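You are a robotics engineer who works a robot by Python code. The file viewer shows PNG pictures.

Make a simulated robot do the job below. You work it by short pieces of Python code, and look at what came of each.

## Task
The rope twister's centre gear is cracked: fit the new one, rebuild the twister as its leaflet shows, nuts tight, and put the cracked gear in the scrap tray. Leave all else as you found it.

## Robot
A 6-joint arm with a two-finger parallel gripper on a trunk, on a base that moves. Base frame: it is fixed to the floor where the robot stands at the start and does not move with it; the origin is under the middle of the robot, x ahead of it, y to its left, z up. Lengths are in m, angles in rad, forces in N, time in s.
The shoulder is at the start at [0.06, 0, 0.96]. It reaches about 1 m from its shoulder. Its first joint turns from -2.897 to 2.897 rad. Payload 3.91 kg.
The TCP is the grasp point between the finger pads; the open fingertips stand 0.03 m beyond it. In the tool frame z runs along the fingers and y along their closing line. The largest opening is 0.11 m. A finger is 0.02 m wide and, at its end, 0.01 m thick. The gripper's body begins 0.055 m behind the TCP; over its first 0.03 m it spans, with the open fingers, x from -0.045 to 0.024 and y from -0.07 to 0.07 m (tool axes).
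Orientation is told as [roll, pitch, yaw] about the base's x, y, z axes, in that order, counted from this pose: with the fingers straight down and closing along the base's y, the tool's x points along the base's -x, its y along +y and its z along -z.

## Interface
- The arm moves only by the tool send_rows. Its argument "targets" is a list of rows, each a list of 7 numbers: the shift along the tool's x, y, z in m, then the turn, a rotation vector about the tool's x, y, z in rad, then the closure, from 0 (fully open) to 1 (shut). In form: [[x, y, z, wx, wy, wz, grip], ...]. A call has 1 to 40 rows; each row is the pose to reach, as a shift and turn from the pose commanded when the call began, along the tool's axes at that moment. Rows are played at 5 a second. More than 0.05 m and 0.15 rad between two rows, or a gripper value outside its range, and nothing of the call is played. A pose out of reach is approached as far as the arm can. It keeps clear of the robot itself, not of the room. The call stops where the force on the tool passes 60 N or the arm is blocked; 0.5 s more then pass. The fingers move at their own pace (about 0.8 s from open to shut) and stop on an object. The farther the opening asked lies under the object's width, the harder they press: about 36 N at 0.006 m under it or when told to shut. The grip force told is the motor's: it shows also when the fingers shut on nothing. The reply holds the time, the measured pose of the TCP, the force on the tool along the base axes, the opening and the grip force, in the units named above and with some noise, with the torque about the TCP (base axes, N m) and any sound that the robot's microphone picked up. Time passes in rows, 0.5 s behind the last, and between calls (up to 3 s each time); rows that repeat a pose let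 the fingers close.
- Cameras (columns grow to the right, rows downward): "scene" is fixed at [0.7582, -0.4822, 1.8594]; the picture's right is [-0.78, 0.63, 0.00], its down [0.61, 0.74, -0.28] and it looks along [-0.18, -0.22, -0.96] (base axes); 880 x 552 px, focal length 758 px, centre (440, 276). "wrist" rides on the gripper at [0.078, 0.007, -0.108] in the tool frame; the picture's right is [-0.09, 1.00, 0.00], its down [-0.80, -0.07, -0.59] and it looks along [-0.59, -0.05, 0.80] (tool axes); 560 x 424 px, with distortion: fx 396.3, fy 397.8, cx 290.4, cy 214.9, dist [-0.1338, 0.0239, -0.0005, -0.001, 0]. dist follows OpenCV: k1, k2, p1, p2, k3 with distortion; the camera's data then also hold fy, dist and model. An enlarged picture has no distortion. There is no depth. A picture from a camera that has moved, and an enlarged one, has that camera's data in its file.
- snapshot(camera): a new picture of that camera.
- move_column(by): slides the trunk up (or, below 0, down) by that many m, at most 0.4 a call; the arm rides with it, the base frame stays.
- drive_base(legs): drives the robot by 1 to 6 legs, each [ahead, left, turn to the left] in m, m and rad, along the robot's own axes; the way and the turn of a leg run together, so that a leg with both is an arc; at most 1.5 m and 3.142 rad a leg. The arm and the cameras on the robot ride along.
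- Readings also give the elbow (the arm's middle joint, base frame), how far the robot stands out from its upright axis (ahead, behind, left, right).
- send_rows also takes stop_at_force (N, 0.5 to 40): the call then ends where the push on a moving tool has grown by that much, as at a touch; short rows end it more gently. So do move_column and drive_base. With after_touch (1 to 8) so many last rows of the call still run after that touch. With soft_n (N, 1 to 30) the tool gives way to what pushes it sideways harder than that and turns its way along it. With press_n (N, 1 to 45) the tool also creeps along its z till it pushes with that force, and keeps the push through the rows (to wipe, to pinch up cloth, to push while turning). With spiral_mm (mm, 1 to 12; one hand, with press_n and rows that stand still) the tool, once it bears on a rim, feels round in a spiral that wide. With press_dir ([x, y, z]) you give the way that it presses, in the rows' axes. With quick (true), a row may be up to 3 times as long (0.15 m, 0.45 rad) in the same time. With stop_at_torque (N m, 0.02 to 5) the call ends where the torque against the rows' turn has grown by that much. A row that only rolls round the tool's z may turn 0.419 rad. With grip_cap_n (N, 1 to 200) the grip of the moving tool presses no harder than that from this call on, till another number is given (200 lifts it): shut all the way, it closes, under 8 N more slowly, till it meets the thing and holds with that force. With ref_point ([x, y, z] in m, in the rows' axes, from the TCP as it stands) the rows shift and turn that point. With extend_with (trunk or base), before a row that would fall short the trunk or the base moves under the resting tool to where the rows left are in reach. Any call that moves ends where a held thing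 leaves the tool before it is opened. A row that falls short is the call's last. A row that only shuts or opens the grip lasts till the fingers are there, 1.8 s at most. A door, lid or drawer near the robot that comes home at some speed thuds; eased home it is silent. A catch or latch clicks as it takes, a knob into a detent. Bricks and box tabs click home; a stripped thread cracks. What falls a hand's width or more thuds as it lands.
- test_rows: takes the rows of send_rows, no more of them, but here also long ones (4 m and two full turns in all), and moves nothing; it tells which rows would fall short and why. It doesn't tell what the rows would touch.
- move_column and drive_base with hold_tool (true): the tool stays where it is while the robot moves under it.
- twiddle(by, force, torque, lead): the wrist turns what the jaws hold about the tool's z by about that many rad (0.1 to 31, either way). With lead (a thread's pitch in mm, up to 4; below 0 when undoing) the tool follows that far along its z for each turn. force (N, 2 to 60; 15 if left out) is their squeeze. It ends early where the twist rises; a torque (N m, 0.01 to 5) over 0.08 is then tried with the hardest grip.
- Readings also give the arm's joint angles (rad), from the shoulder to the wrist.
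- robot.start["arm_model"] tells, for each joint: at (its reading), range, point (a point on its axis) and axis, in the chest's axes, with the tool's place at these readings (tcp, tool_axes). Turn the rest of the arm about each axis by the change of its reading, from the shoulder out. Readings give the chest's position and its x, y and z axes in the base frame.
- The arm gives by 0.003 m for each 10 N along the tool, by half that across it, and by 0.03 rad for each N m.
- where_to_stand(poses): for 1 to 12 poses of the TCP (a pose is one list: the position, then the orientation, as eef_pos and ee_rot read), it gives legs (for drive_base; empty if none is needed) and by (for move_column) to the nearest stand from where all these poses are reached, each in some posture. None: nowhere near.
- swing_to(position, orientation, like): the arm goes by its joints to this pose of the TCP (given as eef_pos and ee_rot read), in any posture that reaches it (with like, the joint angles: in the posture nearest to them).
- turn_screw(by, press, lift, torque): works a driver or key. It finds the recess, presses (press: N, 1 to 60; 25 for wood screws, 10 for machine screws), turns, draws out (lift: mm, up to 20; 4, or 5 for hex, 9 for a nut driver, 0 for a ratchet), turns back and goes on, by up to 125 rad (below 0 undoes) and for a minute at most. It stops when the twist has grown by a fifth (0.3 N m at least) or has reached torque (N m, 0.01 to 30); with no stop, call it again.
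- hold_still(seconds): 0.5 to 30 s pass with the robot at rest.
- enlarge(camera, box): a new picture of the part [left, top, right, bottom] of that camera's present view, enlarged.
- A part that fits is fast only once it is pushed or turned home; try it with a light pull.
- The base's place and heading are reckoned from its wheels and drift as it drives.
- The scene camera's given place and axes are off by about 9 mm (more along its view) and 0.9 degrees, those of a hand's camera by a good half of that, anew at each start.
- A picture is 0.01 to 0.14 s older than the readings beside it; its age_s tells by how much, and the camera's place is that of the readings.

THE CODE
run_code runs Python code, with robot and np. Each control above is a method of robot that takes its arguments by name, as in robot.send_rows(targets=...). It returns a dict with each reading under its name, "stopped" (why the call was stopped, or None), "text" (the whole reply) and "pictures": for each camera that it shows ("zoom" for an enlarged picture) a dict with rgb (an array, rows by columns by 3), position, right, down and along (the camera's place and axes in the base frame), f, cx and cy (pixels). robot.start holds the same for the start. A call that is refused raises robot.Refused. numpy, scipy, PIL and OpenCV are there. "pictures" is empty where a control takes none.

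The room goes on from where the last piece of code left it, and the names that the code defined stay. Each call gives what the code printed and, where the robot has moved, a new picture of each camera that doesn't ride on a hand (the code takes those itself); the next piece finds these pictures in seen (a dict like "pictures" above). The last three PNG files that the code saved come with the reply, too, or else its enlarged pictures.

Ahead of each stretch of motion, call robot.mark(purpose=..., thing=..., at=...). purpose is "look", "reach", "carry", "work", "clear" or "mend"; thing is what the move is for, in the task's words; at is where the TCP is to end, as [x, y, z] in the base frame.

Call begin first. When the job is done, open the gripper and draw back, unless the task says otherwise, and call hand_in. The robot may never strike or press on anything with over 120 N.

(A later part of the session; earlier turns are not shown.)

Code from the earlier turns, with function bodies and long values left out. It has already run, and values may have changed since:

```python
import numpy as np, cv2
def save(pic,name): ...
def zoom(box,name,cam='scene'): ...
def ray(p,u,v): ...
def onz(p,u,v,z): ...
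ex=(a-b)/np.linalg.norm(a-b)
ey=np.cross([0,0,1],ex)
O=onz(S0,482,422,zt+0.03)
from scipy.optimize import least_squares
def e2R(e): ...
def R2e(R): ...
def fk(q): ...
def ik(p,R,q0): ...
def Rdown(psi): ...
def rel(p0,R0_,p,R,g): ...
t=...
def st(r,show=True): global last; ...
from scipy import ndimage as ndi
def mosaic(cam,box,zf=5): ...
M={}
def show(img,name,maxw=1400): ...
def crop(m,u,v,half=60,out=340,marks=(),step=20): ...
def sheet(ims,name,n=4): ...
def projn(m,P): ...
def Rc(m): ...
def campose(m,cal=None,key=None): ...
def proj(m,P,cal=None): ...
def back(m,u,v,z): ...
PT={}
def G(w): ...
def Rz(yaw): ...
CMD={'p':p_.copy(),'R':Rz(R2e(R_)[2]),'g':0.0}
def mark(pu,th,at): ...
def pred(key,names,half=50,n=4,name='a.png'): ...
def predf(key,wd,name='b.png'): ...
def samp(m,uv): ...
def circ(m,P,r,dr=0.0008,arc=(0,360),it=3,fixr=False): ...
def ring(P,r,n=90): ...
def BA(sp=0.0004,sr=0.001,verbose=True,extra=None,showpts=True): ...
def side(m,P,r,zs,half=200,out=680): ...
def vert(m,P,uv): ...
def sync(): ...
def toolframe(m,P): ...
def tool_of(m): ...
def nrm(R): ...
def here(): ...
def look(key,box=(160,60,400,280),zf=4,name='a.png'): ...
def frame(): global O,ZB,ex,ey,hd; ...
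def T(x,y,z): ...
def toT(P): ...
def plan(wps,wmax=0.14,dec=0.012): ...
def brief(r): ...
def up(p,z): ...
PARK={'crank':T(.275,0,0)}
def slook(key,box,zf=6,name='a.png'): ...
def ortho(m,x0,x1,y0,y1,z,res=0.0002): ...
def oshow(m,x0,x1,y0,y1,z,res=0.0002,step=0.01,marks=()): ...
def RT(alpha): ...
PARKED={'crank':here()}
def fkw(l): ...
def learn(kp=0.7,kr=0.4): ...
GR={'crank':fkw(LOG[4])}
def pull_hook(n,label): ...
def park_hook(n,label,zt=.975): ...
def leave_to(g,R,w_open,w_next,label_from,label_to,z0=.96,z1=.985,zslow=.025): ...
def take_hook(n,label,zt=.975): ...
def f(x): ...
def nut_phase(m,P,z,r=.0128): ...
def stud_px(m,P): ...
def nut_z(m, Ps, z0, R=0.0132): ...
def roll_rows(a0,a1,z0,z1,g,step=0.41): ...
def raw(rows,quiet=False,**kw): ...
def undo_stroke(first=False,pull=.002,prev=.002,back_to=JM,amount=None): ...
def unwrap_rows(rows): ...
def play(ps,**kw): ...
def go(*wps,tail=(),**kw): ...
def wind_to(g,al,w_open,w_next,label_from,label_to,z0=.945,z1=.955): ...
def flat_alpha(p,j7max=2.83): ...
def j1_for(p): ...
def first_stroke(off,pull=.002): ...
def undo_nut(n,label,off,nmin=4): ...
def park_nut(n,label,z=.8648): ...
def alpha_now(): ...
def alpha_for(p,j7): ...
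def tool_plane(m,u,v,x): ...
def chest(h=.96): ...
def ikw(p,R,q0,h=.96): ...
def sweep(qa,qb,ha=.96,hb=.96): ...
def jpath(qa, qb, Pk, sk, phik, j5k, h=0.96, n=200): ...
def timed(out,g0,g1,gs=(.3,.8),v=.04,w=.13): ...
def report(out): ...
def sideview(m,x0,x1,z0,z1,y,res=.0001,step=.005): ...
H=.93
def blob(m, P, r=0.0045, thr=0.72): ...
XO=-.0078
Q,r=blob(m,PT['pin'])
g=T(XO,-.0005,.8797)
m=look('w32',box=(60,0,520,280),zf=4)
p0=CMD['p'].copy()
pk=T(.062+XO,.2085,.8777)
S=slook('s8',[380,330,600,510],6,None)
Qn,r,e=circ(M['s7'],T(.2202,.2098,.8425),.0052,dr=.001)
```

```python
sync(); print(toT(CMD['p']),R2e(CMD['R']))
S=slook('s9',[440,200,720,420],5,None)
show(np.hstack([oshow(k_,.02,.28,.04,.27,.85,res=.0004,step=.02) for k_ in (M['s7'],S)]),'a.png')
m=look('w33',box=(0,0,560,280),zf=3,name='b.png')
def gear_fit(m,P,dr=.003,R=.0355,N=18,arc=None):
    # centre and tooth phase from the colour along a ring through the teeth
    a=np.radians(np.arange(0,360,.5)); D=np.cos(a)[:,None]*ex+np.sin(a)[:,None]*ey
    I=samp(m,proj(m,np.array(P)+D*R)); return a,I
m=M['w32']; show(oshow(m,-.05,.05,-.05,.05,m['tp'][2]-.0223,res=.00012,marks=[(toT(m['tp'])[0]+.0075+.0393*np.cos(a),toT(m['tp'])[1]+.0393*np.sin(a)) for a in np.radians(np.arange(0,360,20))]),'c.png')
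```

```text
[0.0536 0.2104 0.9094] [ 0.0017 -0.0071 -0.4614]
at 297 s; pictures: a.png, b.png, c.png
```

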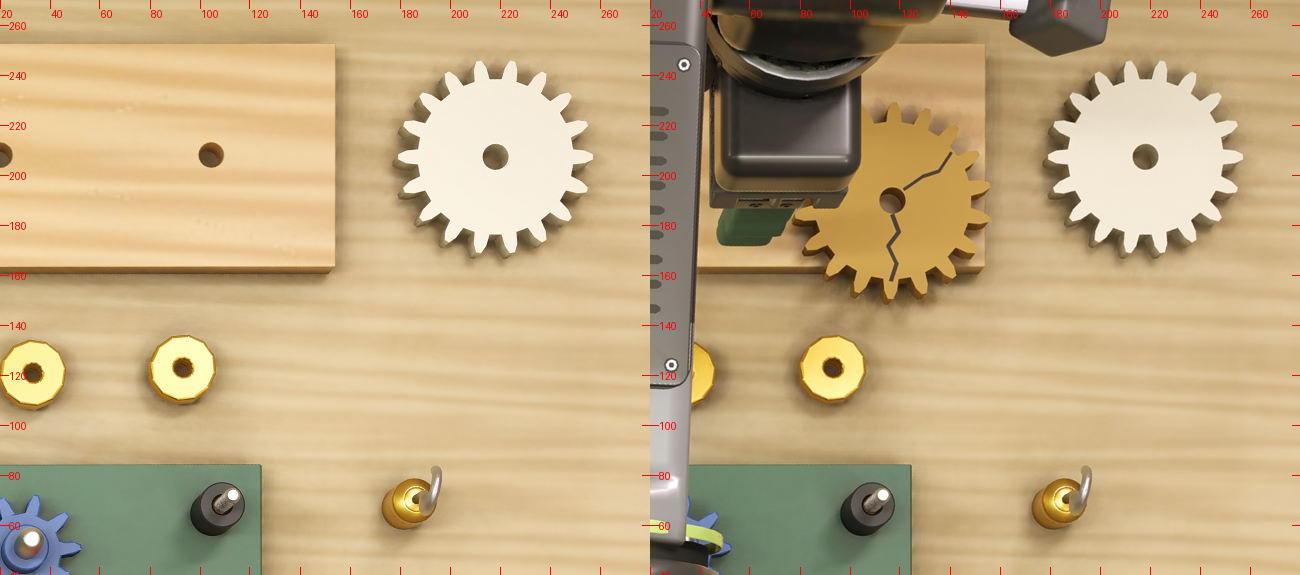

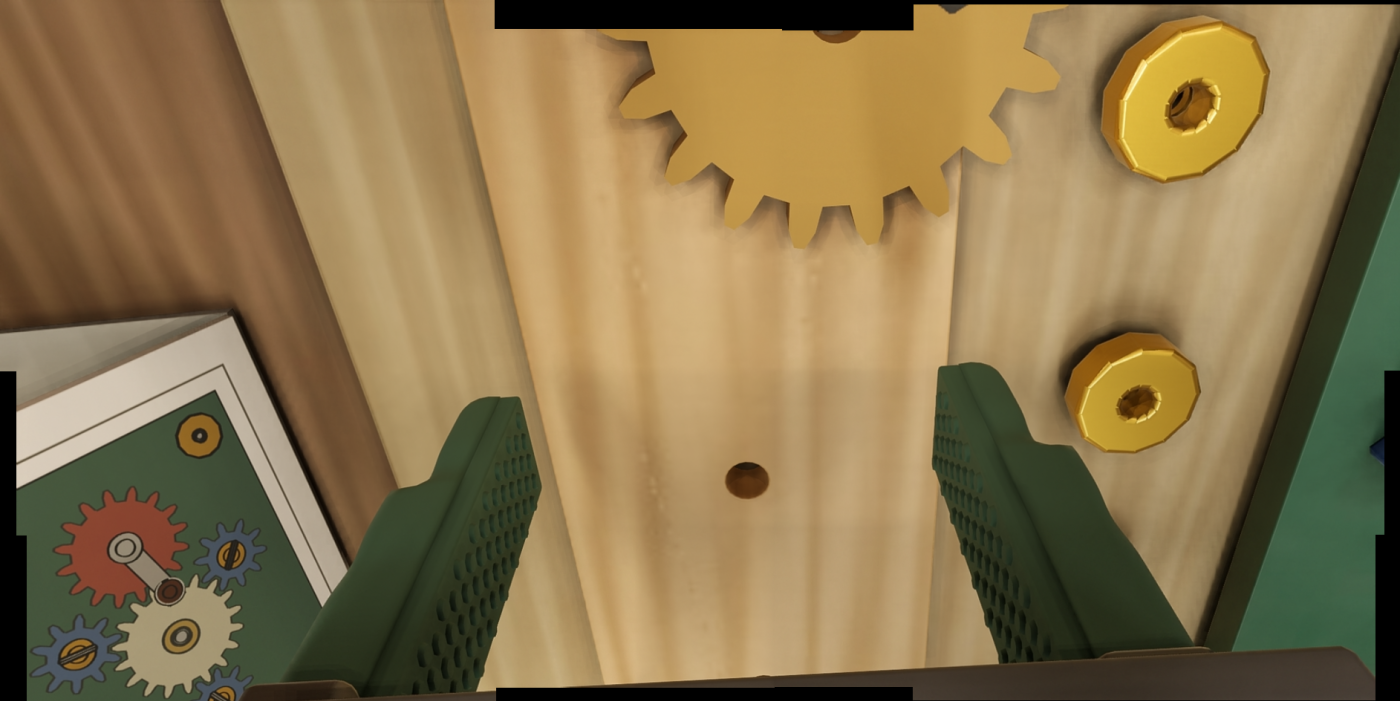

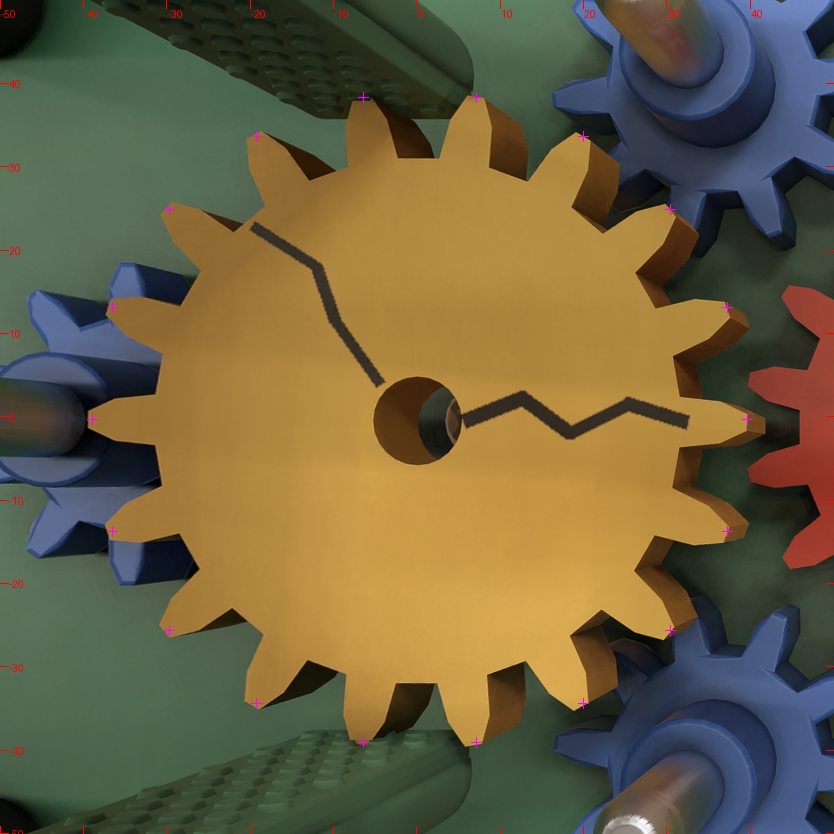

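```python
g=up(Qn,.8668)
wps=[dict(p=up(g,.905)-ex*.03,R=RT(180),g=G(.087),r=.03),dict(p=up(g,.888),v=.025,r=.008),dict(p=g,v=.01)]
ps=plan(wps); print(robot.test_rows(targets=[[float(x) for x in rel(CMD['p'],CMD['R'],p,R,gg)] for p,R,gg in ps])['text'])
print(ikw(up(g,.895),RT(180),last['joint angles'],H))
mark('reach','new gear',g); go(*wps); print(last['joint angles'],last['trunk travel left (down, up)'])
m=look('w34',box=(60,0,520,280),zf=4)
show(oshow(m,.17,.27,.16,.26,.8425,res=.00012,marks=[(.2202+.0393*np.cos(a),.2097+.0393*np.sin(a)) for a in np.radians(np.arange(0,360,20))]),'c.png')
```

```text
every row is in reach
(array([ 0.304 ,  1.3105,  0.    ,  0.09  ,  0.0008,  1.7399, -1.8307]), np.float64(3.2713553007386256e-11))
t 298.8 T [0.2217 0.2106 0.8679] rot [-0.0016 -0.003  -0.4622] err(T) mm [1.6 0.9 1.1] rerr [-2.7 -2.  -0.7] F [-0.8, -0.1, -0.5] Tq [0.01, 0.02, -0.01] w 0.087 gf 0.1 stop None
[0.305, 1.314, 0.0, 0.155, 0.003, 1.67, -1.831] [-0.345, 0.195]
at 299 s; pictures: scene, a.png, c.png
```

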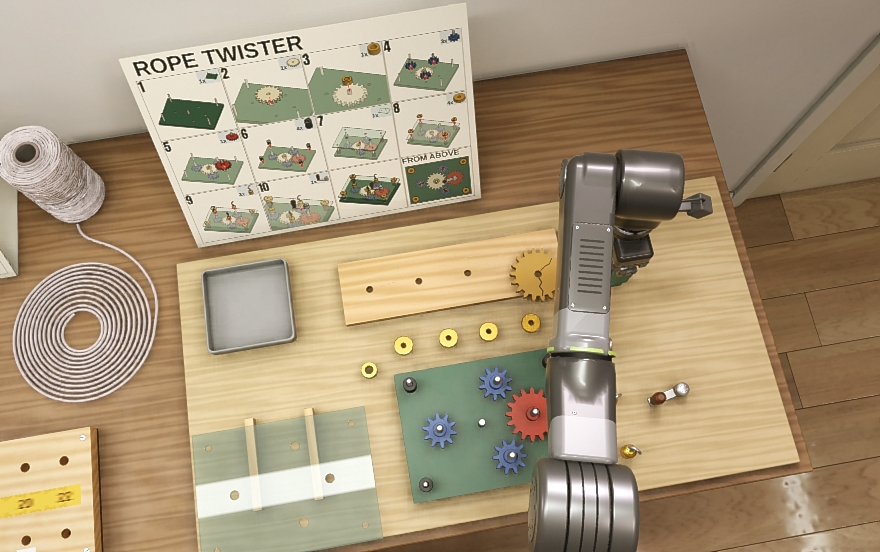

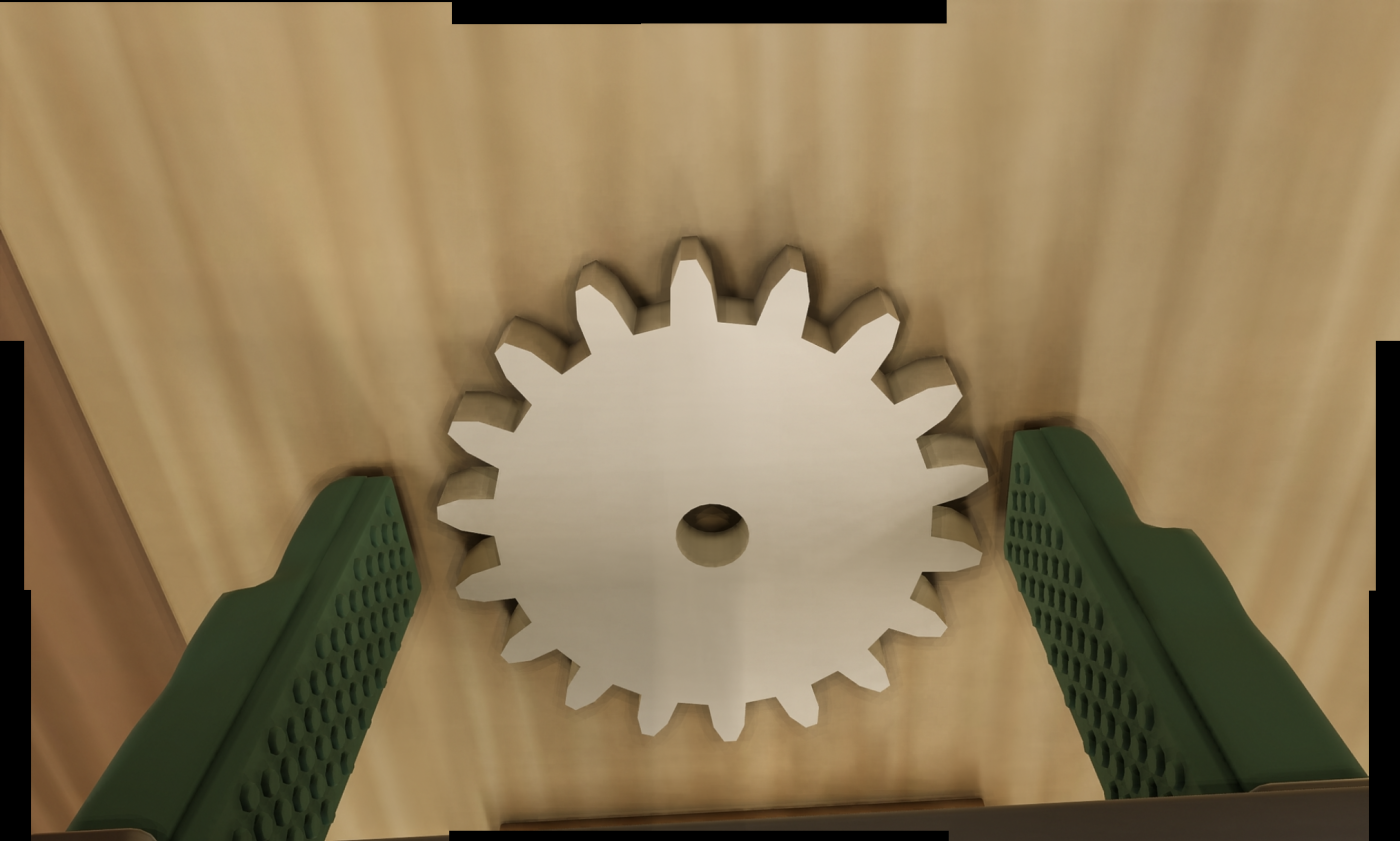

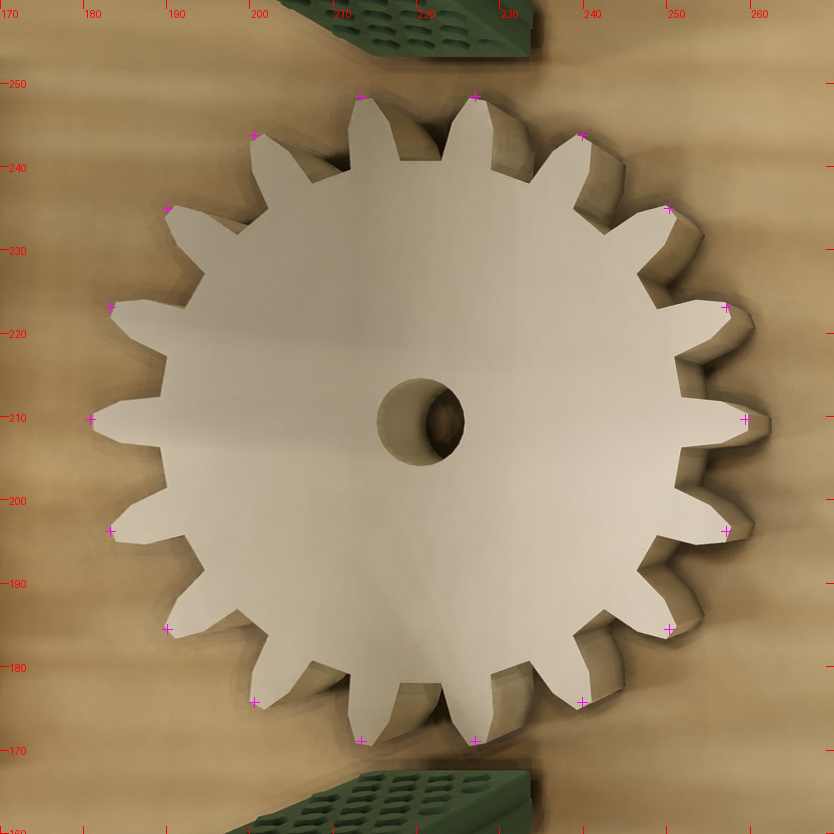

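```python
Qn,r,e=circ(m,T(.2205,.2094,.8425),.0052,dr=.0008); print(toT(Qn),r,e)
learn(1,.5)
g=up(Qn,.8660); mark('reach','new gear',g)
go(dict(p=g,R=RT(180),g=G(.083)),tail=[G(.072)]); GR['new']=here()
m=look('w35',box=(100,60,480,280),zf=4,name=None)
def gearpose(m,P0,z_free=True):
    # fit centre, height and phase of the 18-tooth outline to the tooth edges
    prof=[]
    for k in range(18):
        for rr,hw in ((.0335,.00235),(.0360,.00195)):
            for sg in (-1,1): prof.append((k,rr,sg*hw))
    P0=np.array(P0,float); x=np.r_[P0,0.]
    for it in range(4):
        obs=[]
        for k,rr,t in prof:
            a=np.radians(20*k)+x[3]; u=np.cos(a)*ex+np.sin(a)*ey; v=-np.sin(a)*ex+np.cos(a)*ey
            ts=t+np.linspace(-1,1,41)*(.0015 if it==0 else .0007); Pq=x[:3]+rr*u+ts[:,None]*v; uv=proj(m,Pq)
            if uv.min()<2 or uv[:,0].max()>m['rgb'].shape[1]-3 or uv[:,1].max()>m['rgb'].shape[0]-3: continue
            I=samp(m,uv).sum(1); gI=-np.sign(t)*ndi.gaussian_filter1d(I,1,order=1); j=gI.argmax()
            if gI[j]>3: obs.append((k,np.sign(t),rr,uv[j]))
        c,Rr=campose(m); D=np.array([Rr@[(o[3][0]-m['cx'])/m['f'],(o[3][1]-m['cy'])/m['f'],1] for o in obs]); K=np.array([o[0] for o in obs]); SG=np.array([o[1] for o in obs]); I2=np.array([o[2]>.035 for o in obs])
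        def f(y):
            Q=c+D*((y[2]-c[2])/D[:,2])[:,None]-y[:3]; a=np.radians(20*K)+y[3]
            return (-(Q@ex)*np.sin(a)+(Q@ey)*np.cos(a)-SG*np.where(I2,y[5],y[4]))*1e4
        s=least_squares(f,np.r_[x,.00235,.00195],loss='cauchy',x_scale=1e-3); x=s.x[:4] if not z_free else np.r_[s.x[:2],s.x[2],s.x[3]]
    return x,np.median(np.abs(s.fun))/10,len(obs)
Qh,r,e=circ(m,Qn,.0052,dr=.0012); print('hole',toT(Qh),r,e,toolframe(m,Qh)*1e3)
show(oshow(m,.17,.27,.16,.26,.8425,res=.00012,marks=[(toT(Qh)[0]+.0393*np.cos(a),toT(Qh)[1]+.0393*np.sin(a)) for a in np.radians(np.arange(0,360,20))]),'c.png')
```

```text
[0.2204 0.2094 0.8425] 0.0052663423466057626 0.013319220179021068
t 300.1 T [0.2203 0.2094 0.865 ] rot [ 0.0028  0.0021 -0.4637] err(T) mm [-0.2 -0.  -1. ] rerr [ 3.4  0.6 -2.2] F [0.0, 0.1, 0.9] Tq [-0.01, 0.06, -0.05] w 0.0762 gf 21.3 stop None
hole [0.2208 0.2093 0.8425] 0.005221507965142422 0.013240879423514101 [ 0.4547  0.0763 22.475 ]
at 300 s; pictures: scene, c.png
```

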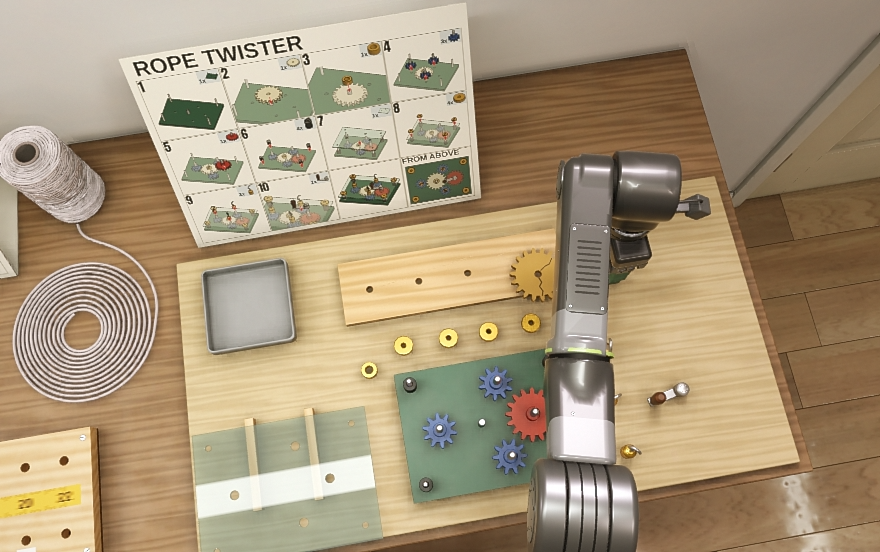

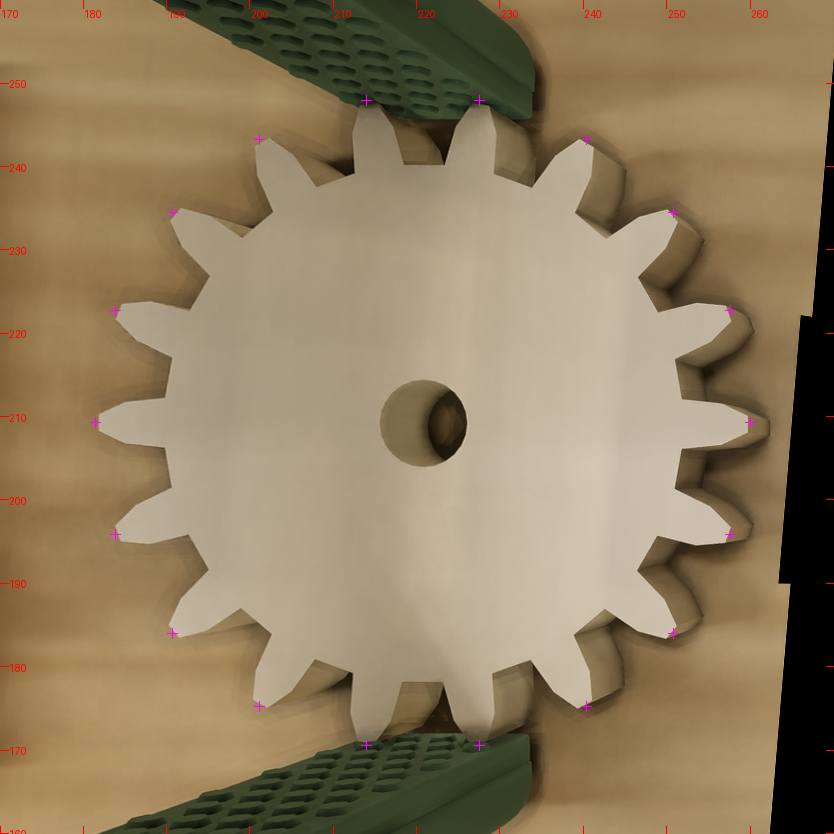

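```python
for k,P in (('w29',T(0,-.0005,.8578)),('w31',T(-.0005,0,.8578)),('w34',T(.2204,.2094,.8425)),('w35',T(.2208,.2093,.842))):
    x,e,n=gearpose(M[k],P); print(k,toT(x[:3]),np.degrees(x[3]),e,n,toolframe(M[k],x[:3])*1e3)
learn(.6,.4)
p0=CMD['p'].copy(); hv=T(0,0,.9068)
wps=[dict(p=up(p0,.888),R=RT(180),v=.012,r=.012),dict(p=T(.185,.165,.948),v=.03,r=.03),dict(p=T(0,0,.955),v=.035,r=.018),dict(p=up(hv,.925),v=.02),dict(p=hv,v=.008)]
ps=plan(wps); t=robot.test_rows(targets=[[float(x) for x in rel(CMD['p'],CMD['R'],p,R,gg)] for p,R,gg in ps])['text']; print(t); assert 'every row' in t
mark('carry','new gear',T(0,0,.889)); go(*wps)
m=look('w36',box=(60,0,520,280),zf=4)
```

```text
Traceback (most recent call last):
  File "code63", line 2, in <module>
    x,e,n=gearpose(M[k],P); print(k,toT(x[:3]),np.degrees(x[3]),e,n,toolframe(M[k],x[:3])*1e3)
          ~~~~~~~~^^^^^^^^
  File "code62", line 25, in gearpose
    s=least_squares(f,np.r_[x,.00235,.00195],loss='cauchy',x_scale=1e-3); x=s.x[:4] if not z_free else np.r_[s.x[:2],s.x[2],s.x[3]]
  File "code62", line 23, in f
    Q=c+D*((y[2]-c[2])/D[:,2])[:,None]-y[:3]; a=np.radians(20*K)+y[3]
                       ~^^^^^
IndexError: too many indices for array: array is 1-dimensional, but 2 were indexed
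at 300 s; pictures: none, as the robot has not moved
```

```python
def gearpose(m,P0,RR=None,zfix=False,ph=0.):
    x=np.r_[np.array(P0,float),ph]; G_=m['rgb'].astype(np.float32).sum(2); c,Rr=campose(m); rroot=RR or .0314
    def edge(Pq,sg):
        uv=proj(m,Pq)
        if uv.min()<2 or uv[:,0].max()>G_.shape[1]-3 or uv[:,1].max()>G_.shape[0]-3: return None
        I=ndi.map_coordinates(G_,[uv[:,1],uv[:,0]],order=1); gI=np.abs(ndi.gaussian_filter1d(I,1,order=1)); j=gI.argmax()
        return uv[j] if gI[j]>2 and 0<j<len(I)-1 else None
    for it in range(4):
        obs=[]; sp_=np.linspace(-1,1,41)*(.0012 if it==0 else .0006)
        for k in range(18):
            a=np.radians(20*k)+x[3]; u=np.cos(a)*ex+np.sin(a)*ey; v=-np.sin(a)*ex+np.cos(a)*ey
            for sg in(-1,1):
                e=edge(x[:3]+.0345*u+(sg*.0024+sp_)[:,None]*v,sg)
                if e is not None: obs.append((k,sg,e))
            a+=np.radians(10); u=np.cos(a)*ex+np.sin(a)*ey
            e=edge(x[:3]+(rroot+sp_)[:,None]*u,1)
            if e is not None: obs.append((k,0,e))
        D=np.array([Rr@[(o[2][0]-m['cx'])/m['f'],(o[2][1]-m['cy'])/m['f'],1] for o in obs]); K=np.array([o[0] for o in obs]); SG=np.array([o[1] for o in obs])
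        def f(y):
            z=P0[2] if zfix else y[2]; Q=c+D*((z-c[2])/D[:,2])[:,None]-np.r_[y[:2],z]; a=np.radians(20*K)+y[3]
            return np.where(SG==0,np.hypot(Q[:,0],Q[:,1])-(y[5] if zfix else rroot),-(Q@ex)*np.sin(a)+(Q@ey)*np.cos(a)-SG*y[4])*1e4
        s=least_squares(f,np.r_[x,.0024,rroot],loss='cauchy',x_scale=1e-3); x=s.x[:4].copy()
        if zfix: x[2]=P0[2]; rroot=s.x[5]
    return x,round(float(np.median(np.abs(s.fun))/10),3),len(obs),rroot
for k,P in (('s7',T(0,0,.8578)),('s7',T(.2202,.2097,.8425)),('w26',T(0,-.0005,.8578)),('w29',T(0,-.0005,.8578)),('w31',T(-.0005,0,.8578))):
    x,e,n,rr=gearpose(M[k],P,zfix=True); print(k,toT(x[:3]),np.degrees(x[3]),e,n,rr)
```

```text
s7 [ 0.0001 -0.0001  0.8578] 0.06069990613685786 0.029 54 0.03126353856892002
s7 [0.2202 0.2097 0.8425] 0.023341197919894554 0.028 54 0.031286394025659116
w26 [-0.0003 -0.0002  0.8578] 0.07236434094232178 0.016 45 0.03131956243825536
w29 [-0.0002 -0.0006  0.8578] 0.08079011069960626 0.014 54 0.031348509537171707
w31 [-0.001   0.0003  0.8578] -0.19179767668272232 0.01 54 0.03150560088698691
at 300 s; pictures: none, as the robot has not moved
```

```python
RR=.0313
x,e,n,_=gearpose(M['w35'],T(.2208,.2093,.842),RR); print(toT(x[:3]),np.degrees(x[3]),e,n,toolframe(M['w35'],x[:3])*1e3)
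GT=toolframe(M['w35'],x[:3])
learn(.6,.4)
p0=CMD['p'].copy(); hv=T(0,0,.873+.010+GT[2])-RT(180)@[GT[0],GT[1],0]
wps=[dict(p=up(p0,.888),R=RT(180),v=.012,r=.012),dict(p=T(.185,.165,.948),v=.03,r=.03),dict(p=up(hv,.955),v=.035,r=.018),dict(p=up(hv,.925),v=.02),dict(p=hv,v=.008)]
ps=plan(wps); t=robot.test_rows(targets=[[float(x) for x in rel(CMD['p'],CMD['R'],p,R,gg)] for p,R,gg in ps])['text']; print(t); assert 'every row' in t
mark('carry','new gear',T(0,0,.889)); r=go(*wps)
m=look('w36',box=(60,0,520,280),zf=4)
```

```text
[0.2201 0.2093 0.8414] -0.1705732932636589 0.018 54 [-0.2038  0.0279 23.5847]
every row is in reach
t 303.8 T [-0.0008 -0.0009  0.9046] rot [ 0.0021  0.0029 -0.4612] err(T) mm [-1.  -0.9 -2. ] rerr [3.1 1.7 0.3] F [-0.5, 0.2, 0.0] Tq [-0.06, -0.01, 0.0] w 0.0762 gf 21.7 stop None
at 304 s; pictures: scene, a.png
```

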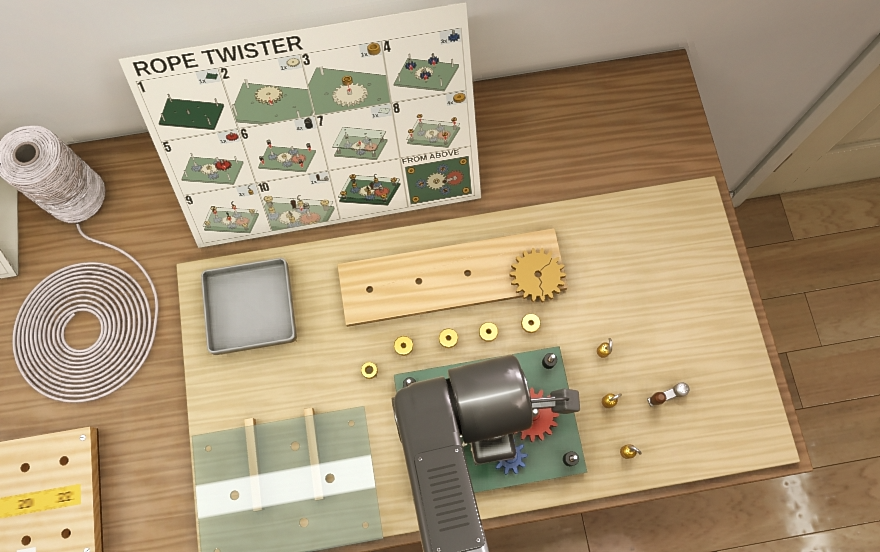

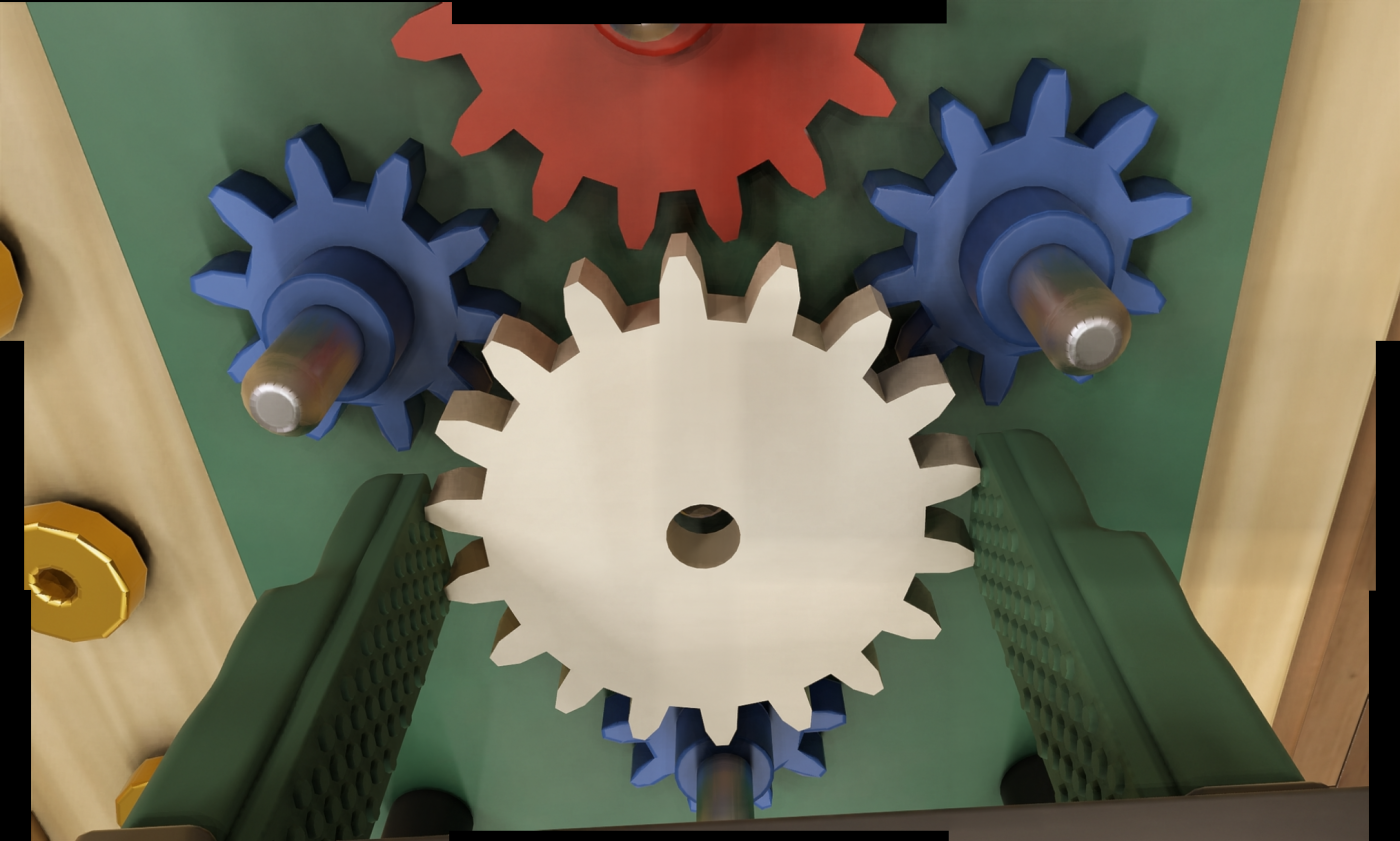

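```python
def view_offset(m,names=('shB','shF')):
    # shift d with: seen place = model place + d
    uv=[proj(m,blob(m,PT[n])[0]) for n in names]
    s=least_squares(lambda d:np.concatenate([proj(m,PT[n]+d)-u for n,u in zip(names,uv)]),np.zeros(3),x_scale=1e-3); return s.x,s.fun
for k in ('w29','w31','w36'):
    d,res=view_offset(M[k]); x,e,n,_=gearpose(M[k],T(-.0005,0,.8578) if k!='w36' else M[k]['tp']+M[k]['tR']@GT,RR)
    print(k,'off',(toT(d+O)*1e3).round(2),res.round(1),'gear in model',toT(x[:3]-d),np.degrees(x[3]),e,toolframe(M[k],x[:3])*1e3)
A=oshow(M['w29'],0,.07,-.075,.075,.8578,res=.00015); B=oshow(M['w36'],0,.07,-.075,.075,.8578,res=.00015)
show(np.hstack([A,B]),'a.png')
```

```text
w29 off [ 0.57 -0.36  0.25] [-0.1 -0.8  0.1  0.8] gear in model [-0.0007 -0.0002  0.8578] 0.08066554248733963 0.006 [ 8.0203  1.731  35.9278]
w31 off [0.05 0.21 0.17] [-0.7 -8.4  0.6  8. ] gear in model [-0.0006  0.      0.8585] -0.19519046604865112 0.005 [ 7.5609  0.0528 21.4402]
w36 off [ 0.17  0.22 -1.63] [-0.5 -6.8  0.5  6.5] gear in model [-0.0011 -0.0012  0.8826] -0.01672609109762086 0.011 [-0.2036  0.0305 23.5925]
at 304 s; pictures: a.png
```

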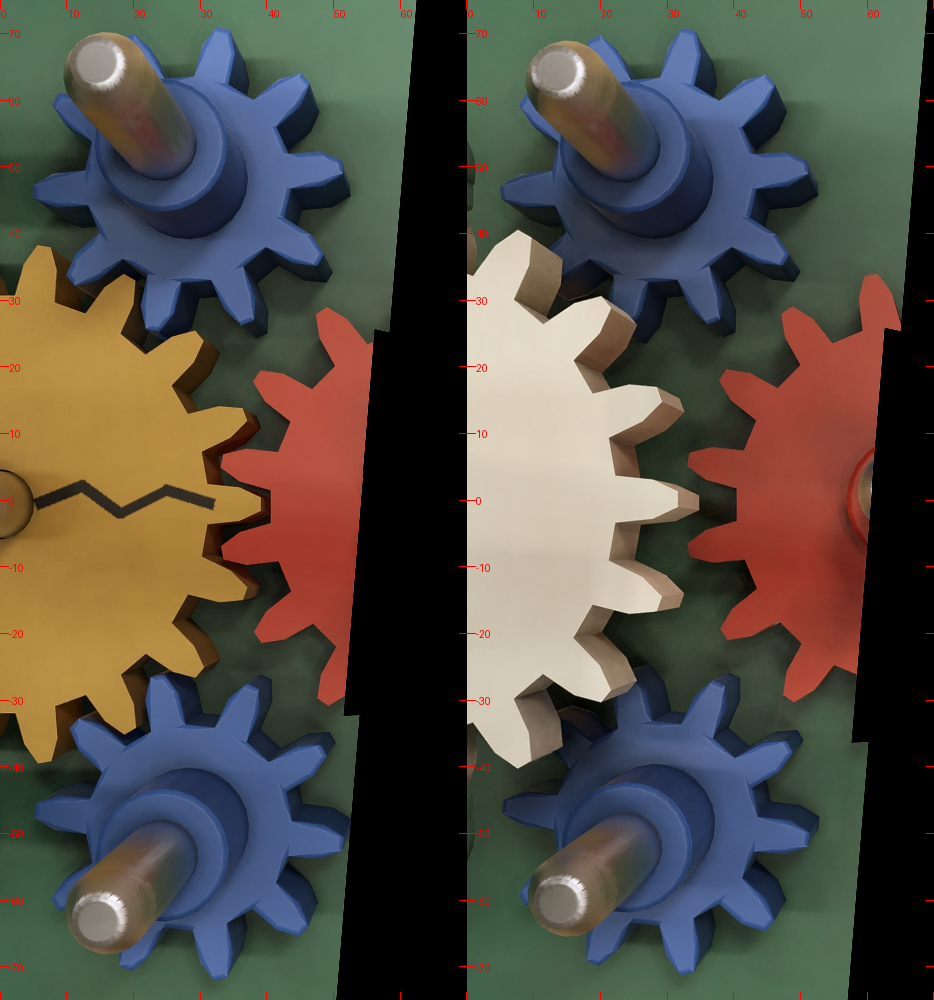

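```python
learn(1,.4)
p0=CMD['p']+ex*.0009+ey*.0006
r=go(dict(p=p0-[0,0,.0005],R=RT(180),v=.002),dict(p=up(p0,.8888),v=.003),stop_at_force=7)
m=look('w37',box=(60,0,520,280),zf=4)
x,e,n,_=gearpose(m,m['tp']+m['tR']@GT,RR); print(toT(x[:3]),np.degrees(x[3]),e,toolframe(m,x[:3])*1e3)
```

```text
t 305.4 T [ 0.0006 -0.0005  0.8909] rot [-0.0009 -0.0059 -0.4625] err(T) mm [ 0.5 -0.2  2.1] rerr [-3.5 -4.9 -1. ] F [4.4, 1.2, 2.5] Tq [0.04, -0.13, -0.03] w 0.0762 gf 21.3 stop None
[ 0.0004 -0.0005  0.8677] -0.04107736678448104 0.073 [-0.0501  0.0606 23.2846]
at 305 s; pictures: scene, a.png
```

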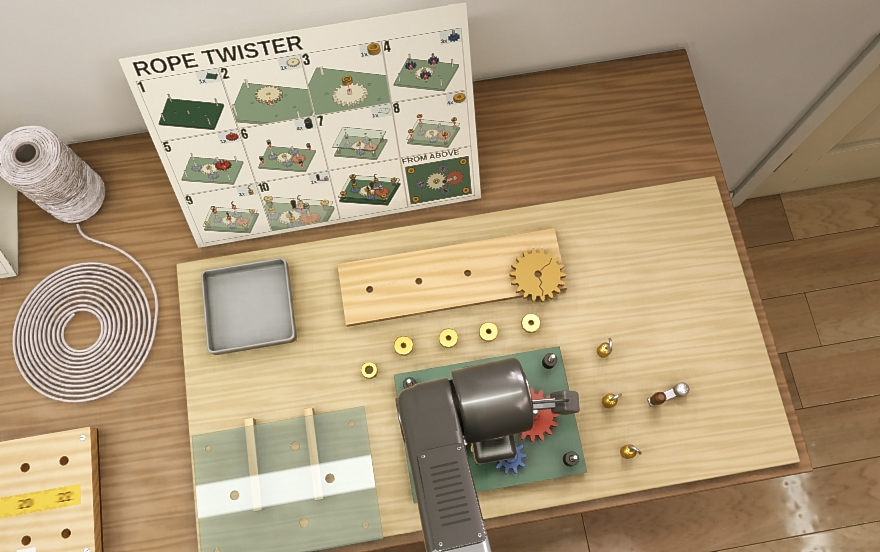

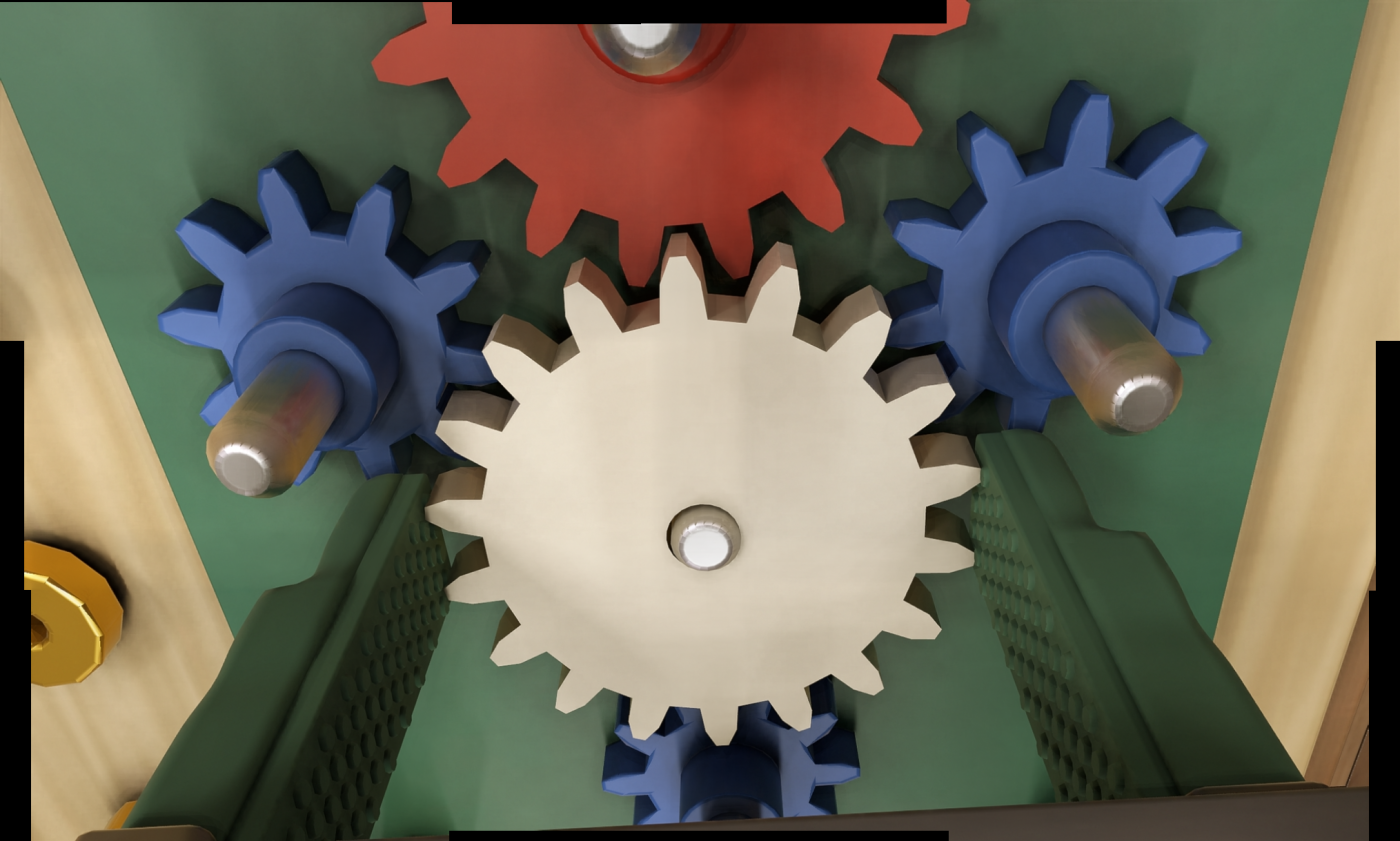

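```python
def outline(c,ph,N=18):
    pts=[]; prof=[(.0313,-.003),(.0358,-.0023),(.0393,-.001),(.0393,.001),(.0358,.0023),(.0313,.003)]
    for k in range(N):
        a=ph+2*np.pi*k/N; R_=np.array([[np.cos(a),-np.sin(a)],[np.sin(a),np.cos(a)]])
        for i in range(5):
            for s in np.linspace(0,1,14): pts.append(c[:2]+R_@(np.array(prof[i])*(1-s)+np.array(prof[i+1])*s))
    return pts
ol=outline(toT(x[:3]),x[3])
show(np.hstack([oshow(m,0,.05,-.055,.055,.8578,res=.0001,marks=ol),oshow(m,-.055,-.02,-.055,.055,.8578,res=.0001,marks=ol)]),'a.png')
S=slook('s10',[470,420,560,480],6,None); show(oshow(S,0,.06,-.08,-.02,.8578,res=.0001,marks=outline(np.zeros(2),0)),'b.png')
Q,r=blob(m,PT['pin']); print(toT(Q))
```

```text
[ 0.0002 -0.0007  0.87  ]
at 305 s; pictures: a.png, b.png
```

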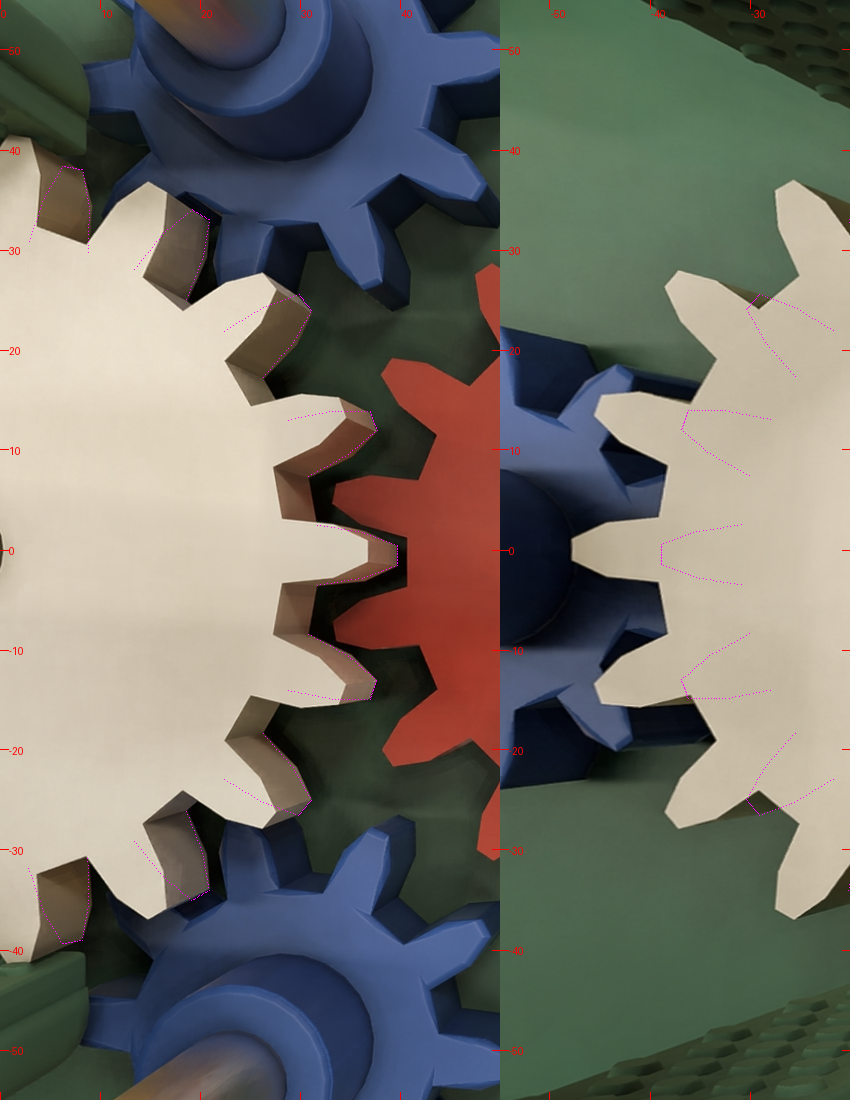

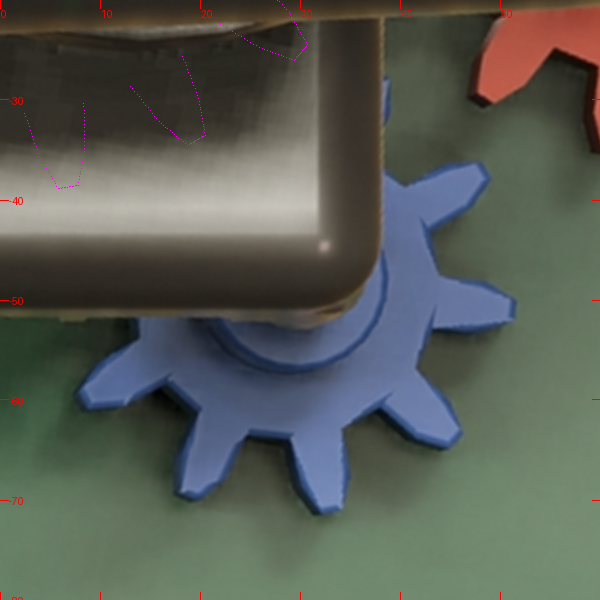

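```python
p1=CMD['p']+np.array([.0007,.0002,0])
r=go(dict(p=up(p1,.8885),v=.001),stop_at_force=7)
m=look('w38',box=(60,0,520,280),zf=3)
x,e,n,_=gearpose(m,m['tp']+m['tR']@GT,RR); print(toT(x[:3]),np.degrees(x[3]),e,toolframe(m,x[:3])*1e3)
```

```text
t 305.8 T [ 0.0007 -0.0003  0.8899] rot [-0.0037 -0.006  -0.4626] err(T) mm [1.1 0.5 1.4] rerr [-6.  -3.8 -1.1] F [3.5, 0.4, 1.7] Tq [-0.01, -0.09, -0.02] w 0.0762 gf 21.3 stop None
[ 0.0005 -0.0002  0.8667] -0.04522476370221096 0.086 [-0.022   0.0272 23.245 ]
at 306 s; pictures: scene, a.png
```

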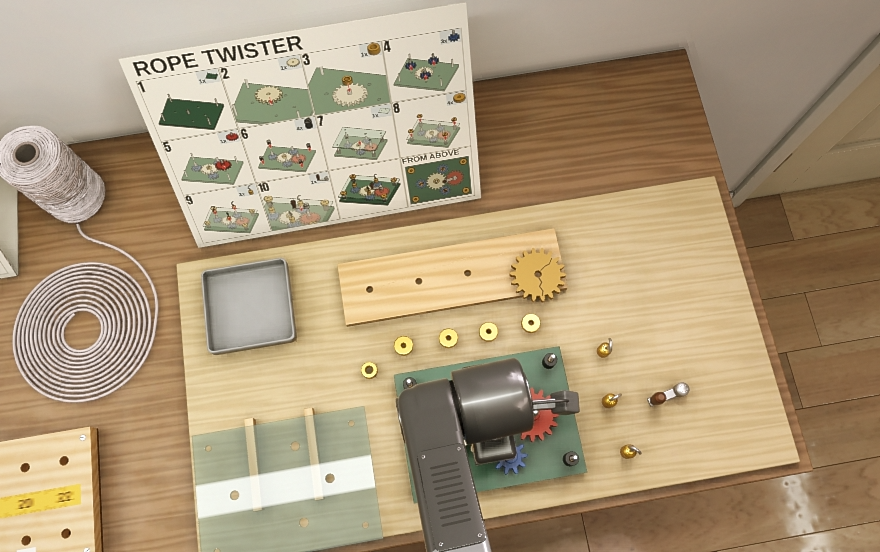

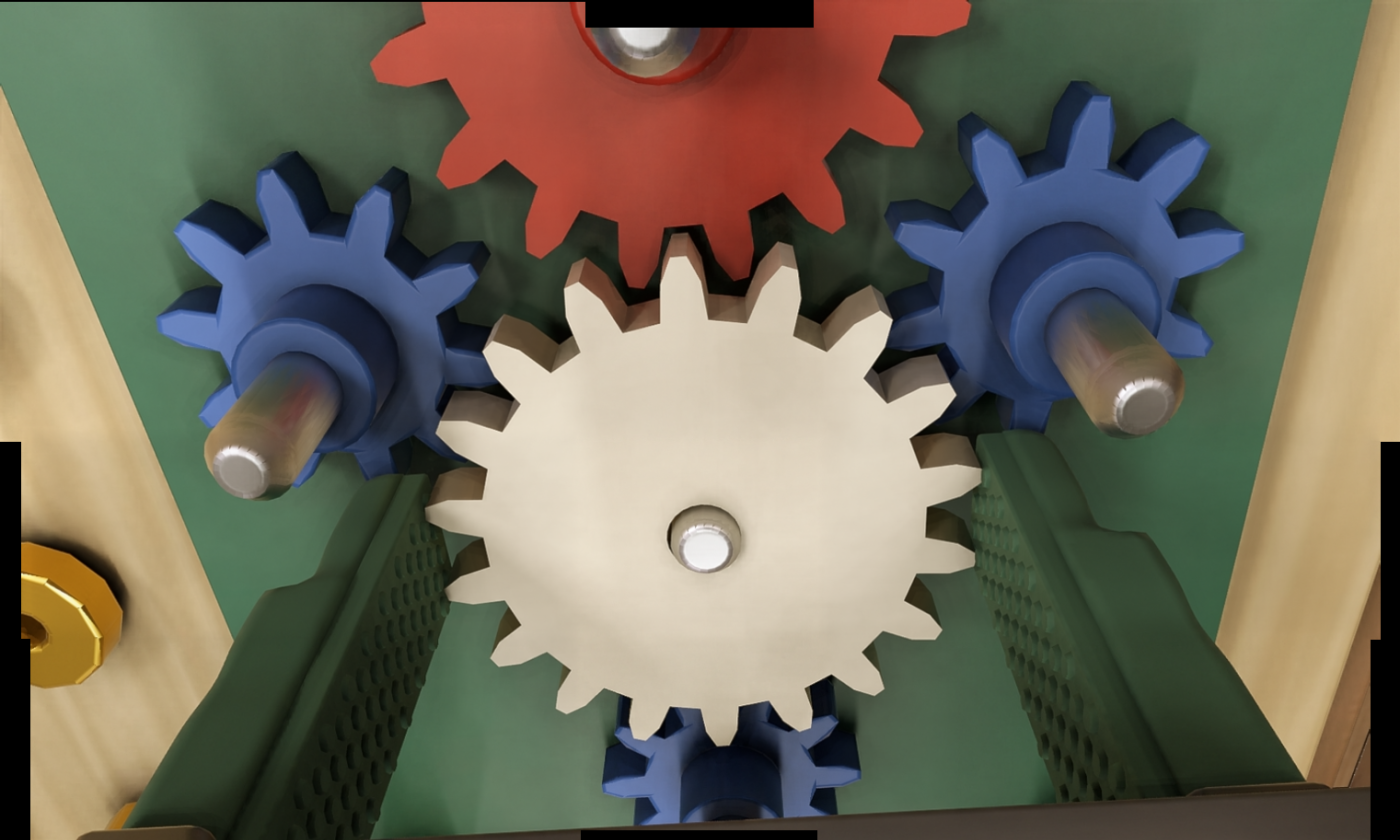

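```python
mark('clear','new gear',up(CMD['p'],.89))
play([(up(CMD['p'],.890),CMD['R'],G(.085))])
m=look('w39',box=(60,0,520,280),zf=4)
x,e,n,_=gearpose(m,T(.0003,-.0005,.8578),RR); print(toT(x[:3]),np.degrees(x[3]),e,n); print(toT(blob(m,PT['pin'])[0]))
```

```text
t 306.6 T [0.0003 0.     0.8912] rot [-0.002   0.0026 -0.4633] err(T) mm [0.8 0.8 1.2] rerr [-0.6  3.2 -1.8] F [0.2, -0.6, 0.3] Tq [0.01, 0.0, 0.0] w 0.0855 gf 0.0 stop None
[-0.0003 -0.0002  0.8575] -0.0849838792687253 0.014 54
[ 0.0001 -0.0002  0.87  ]
at 307 s; pictures: scene, a.png
```

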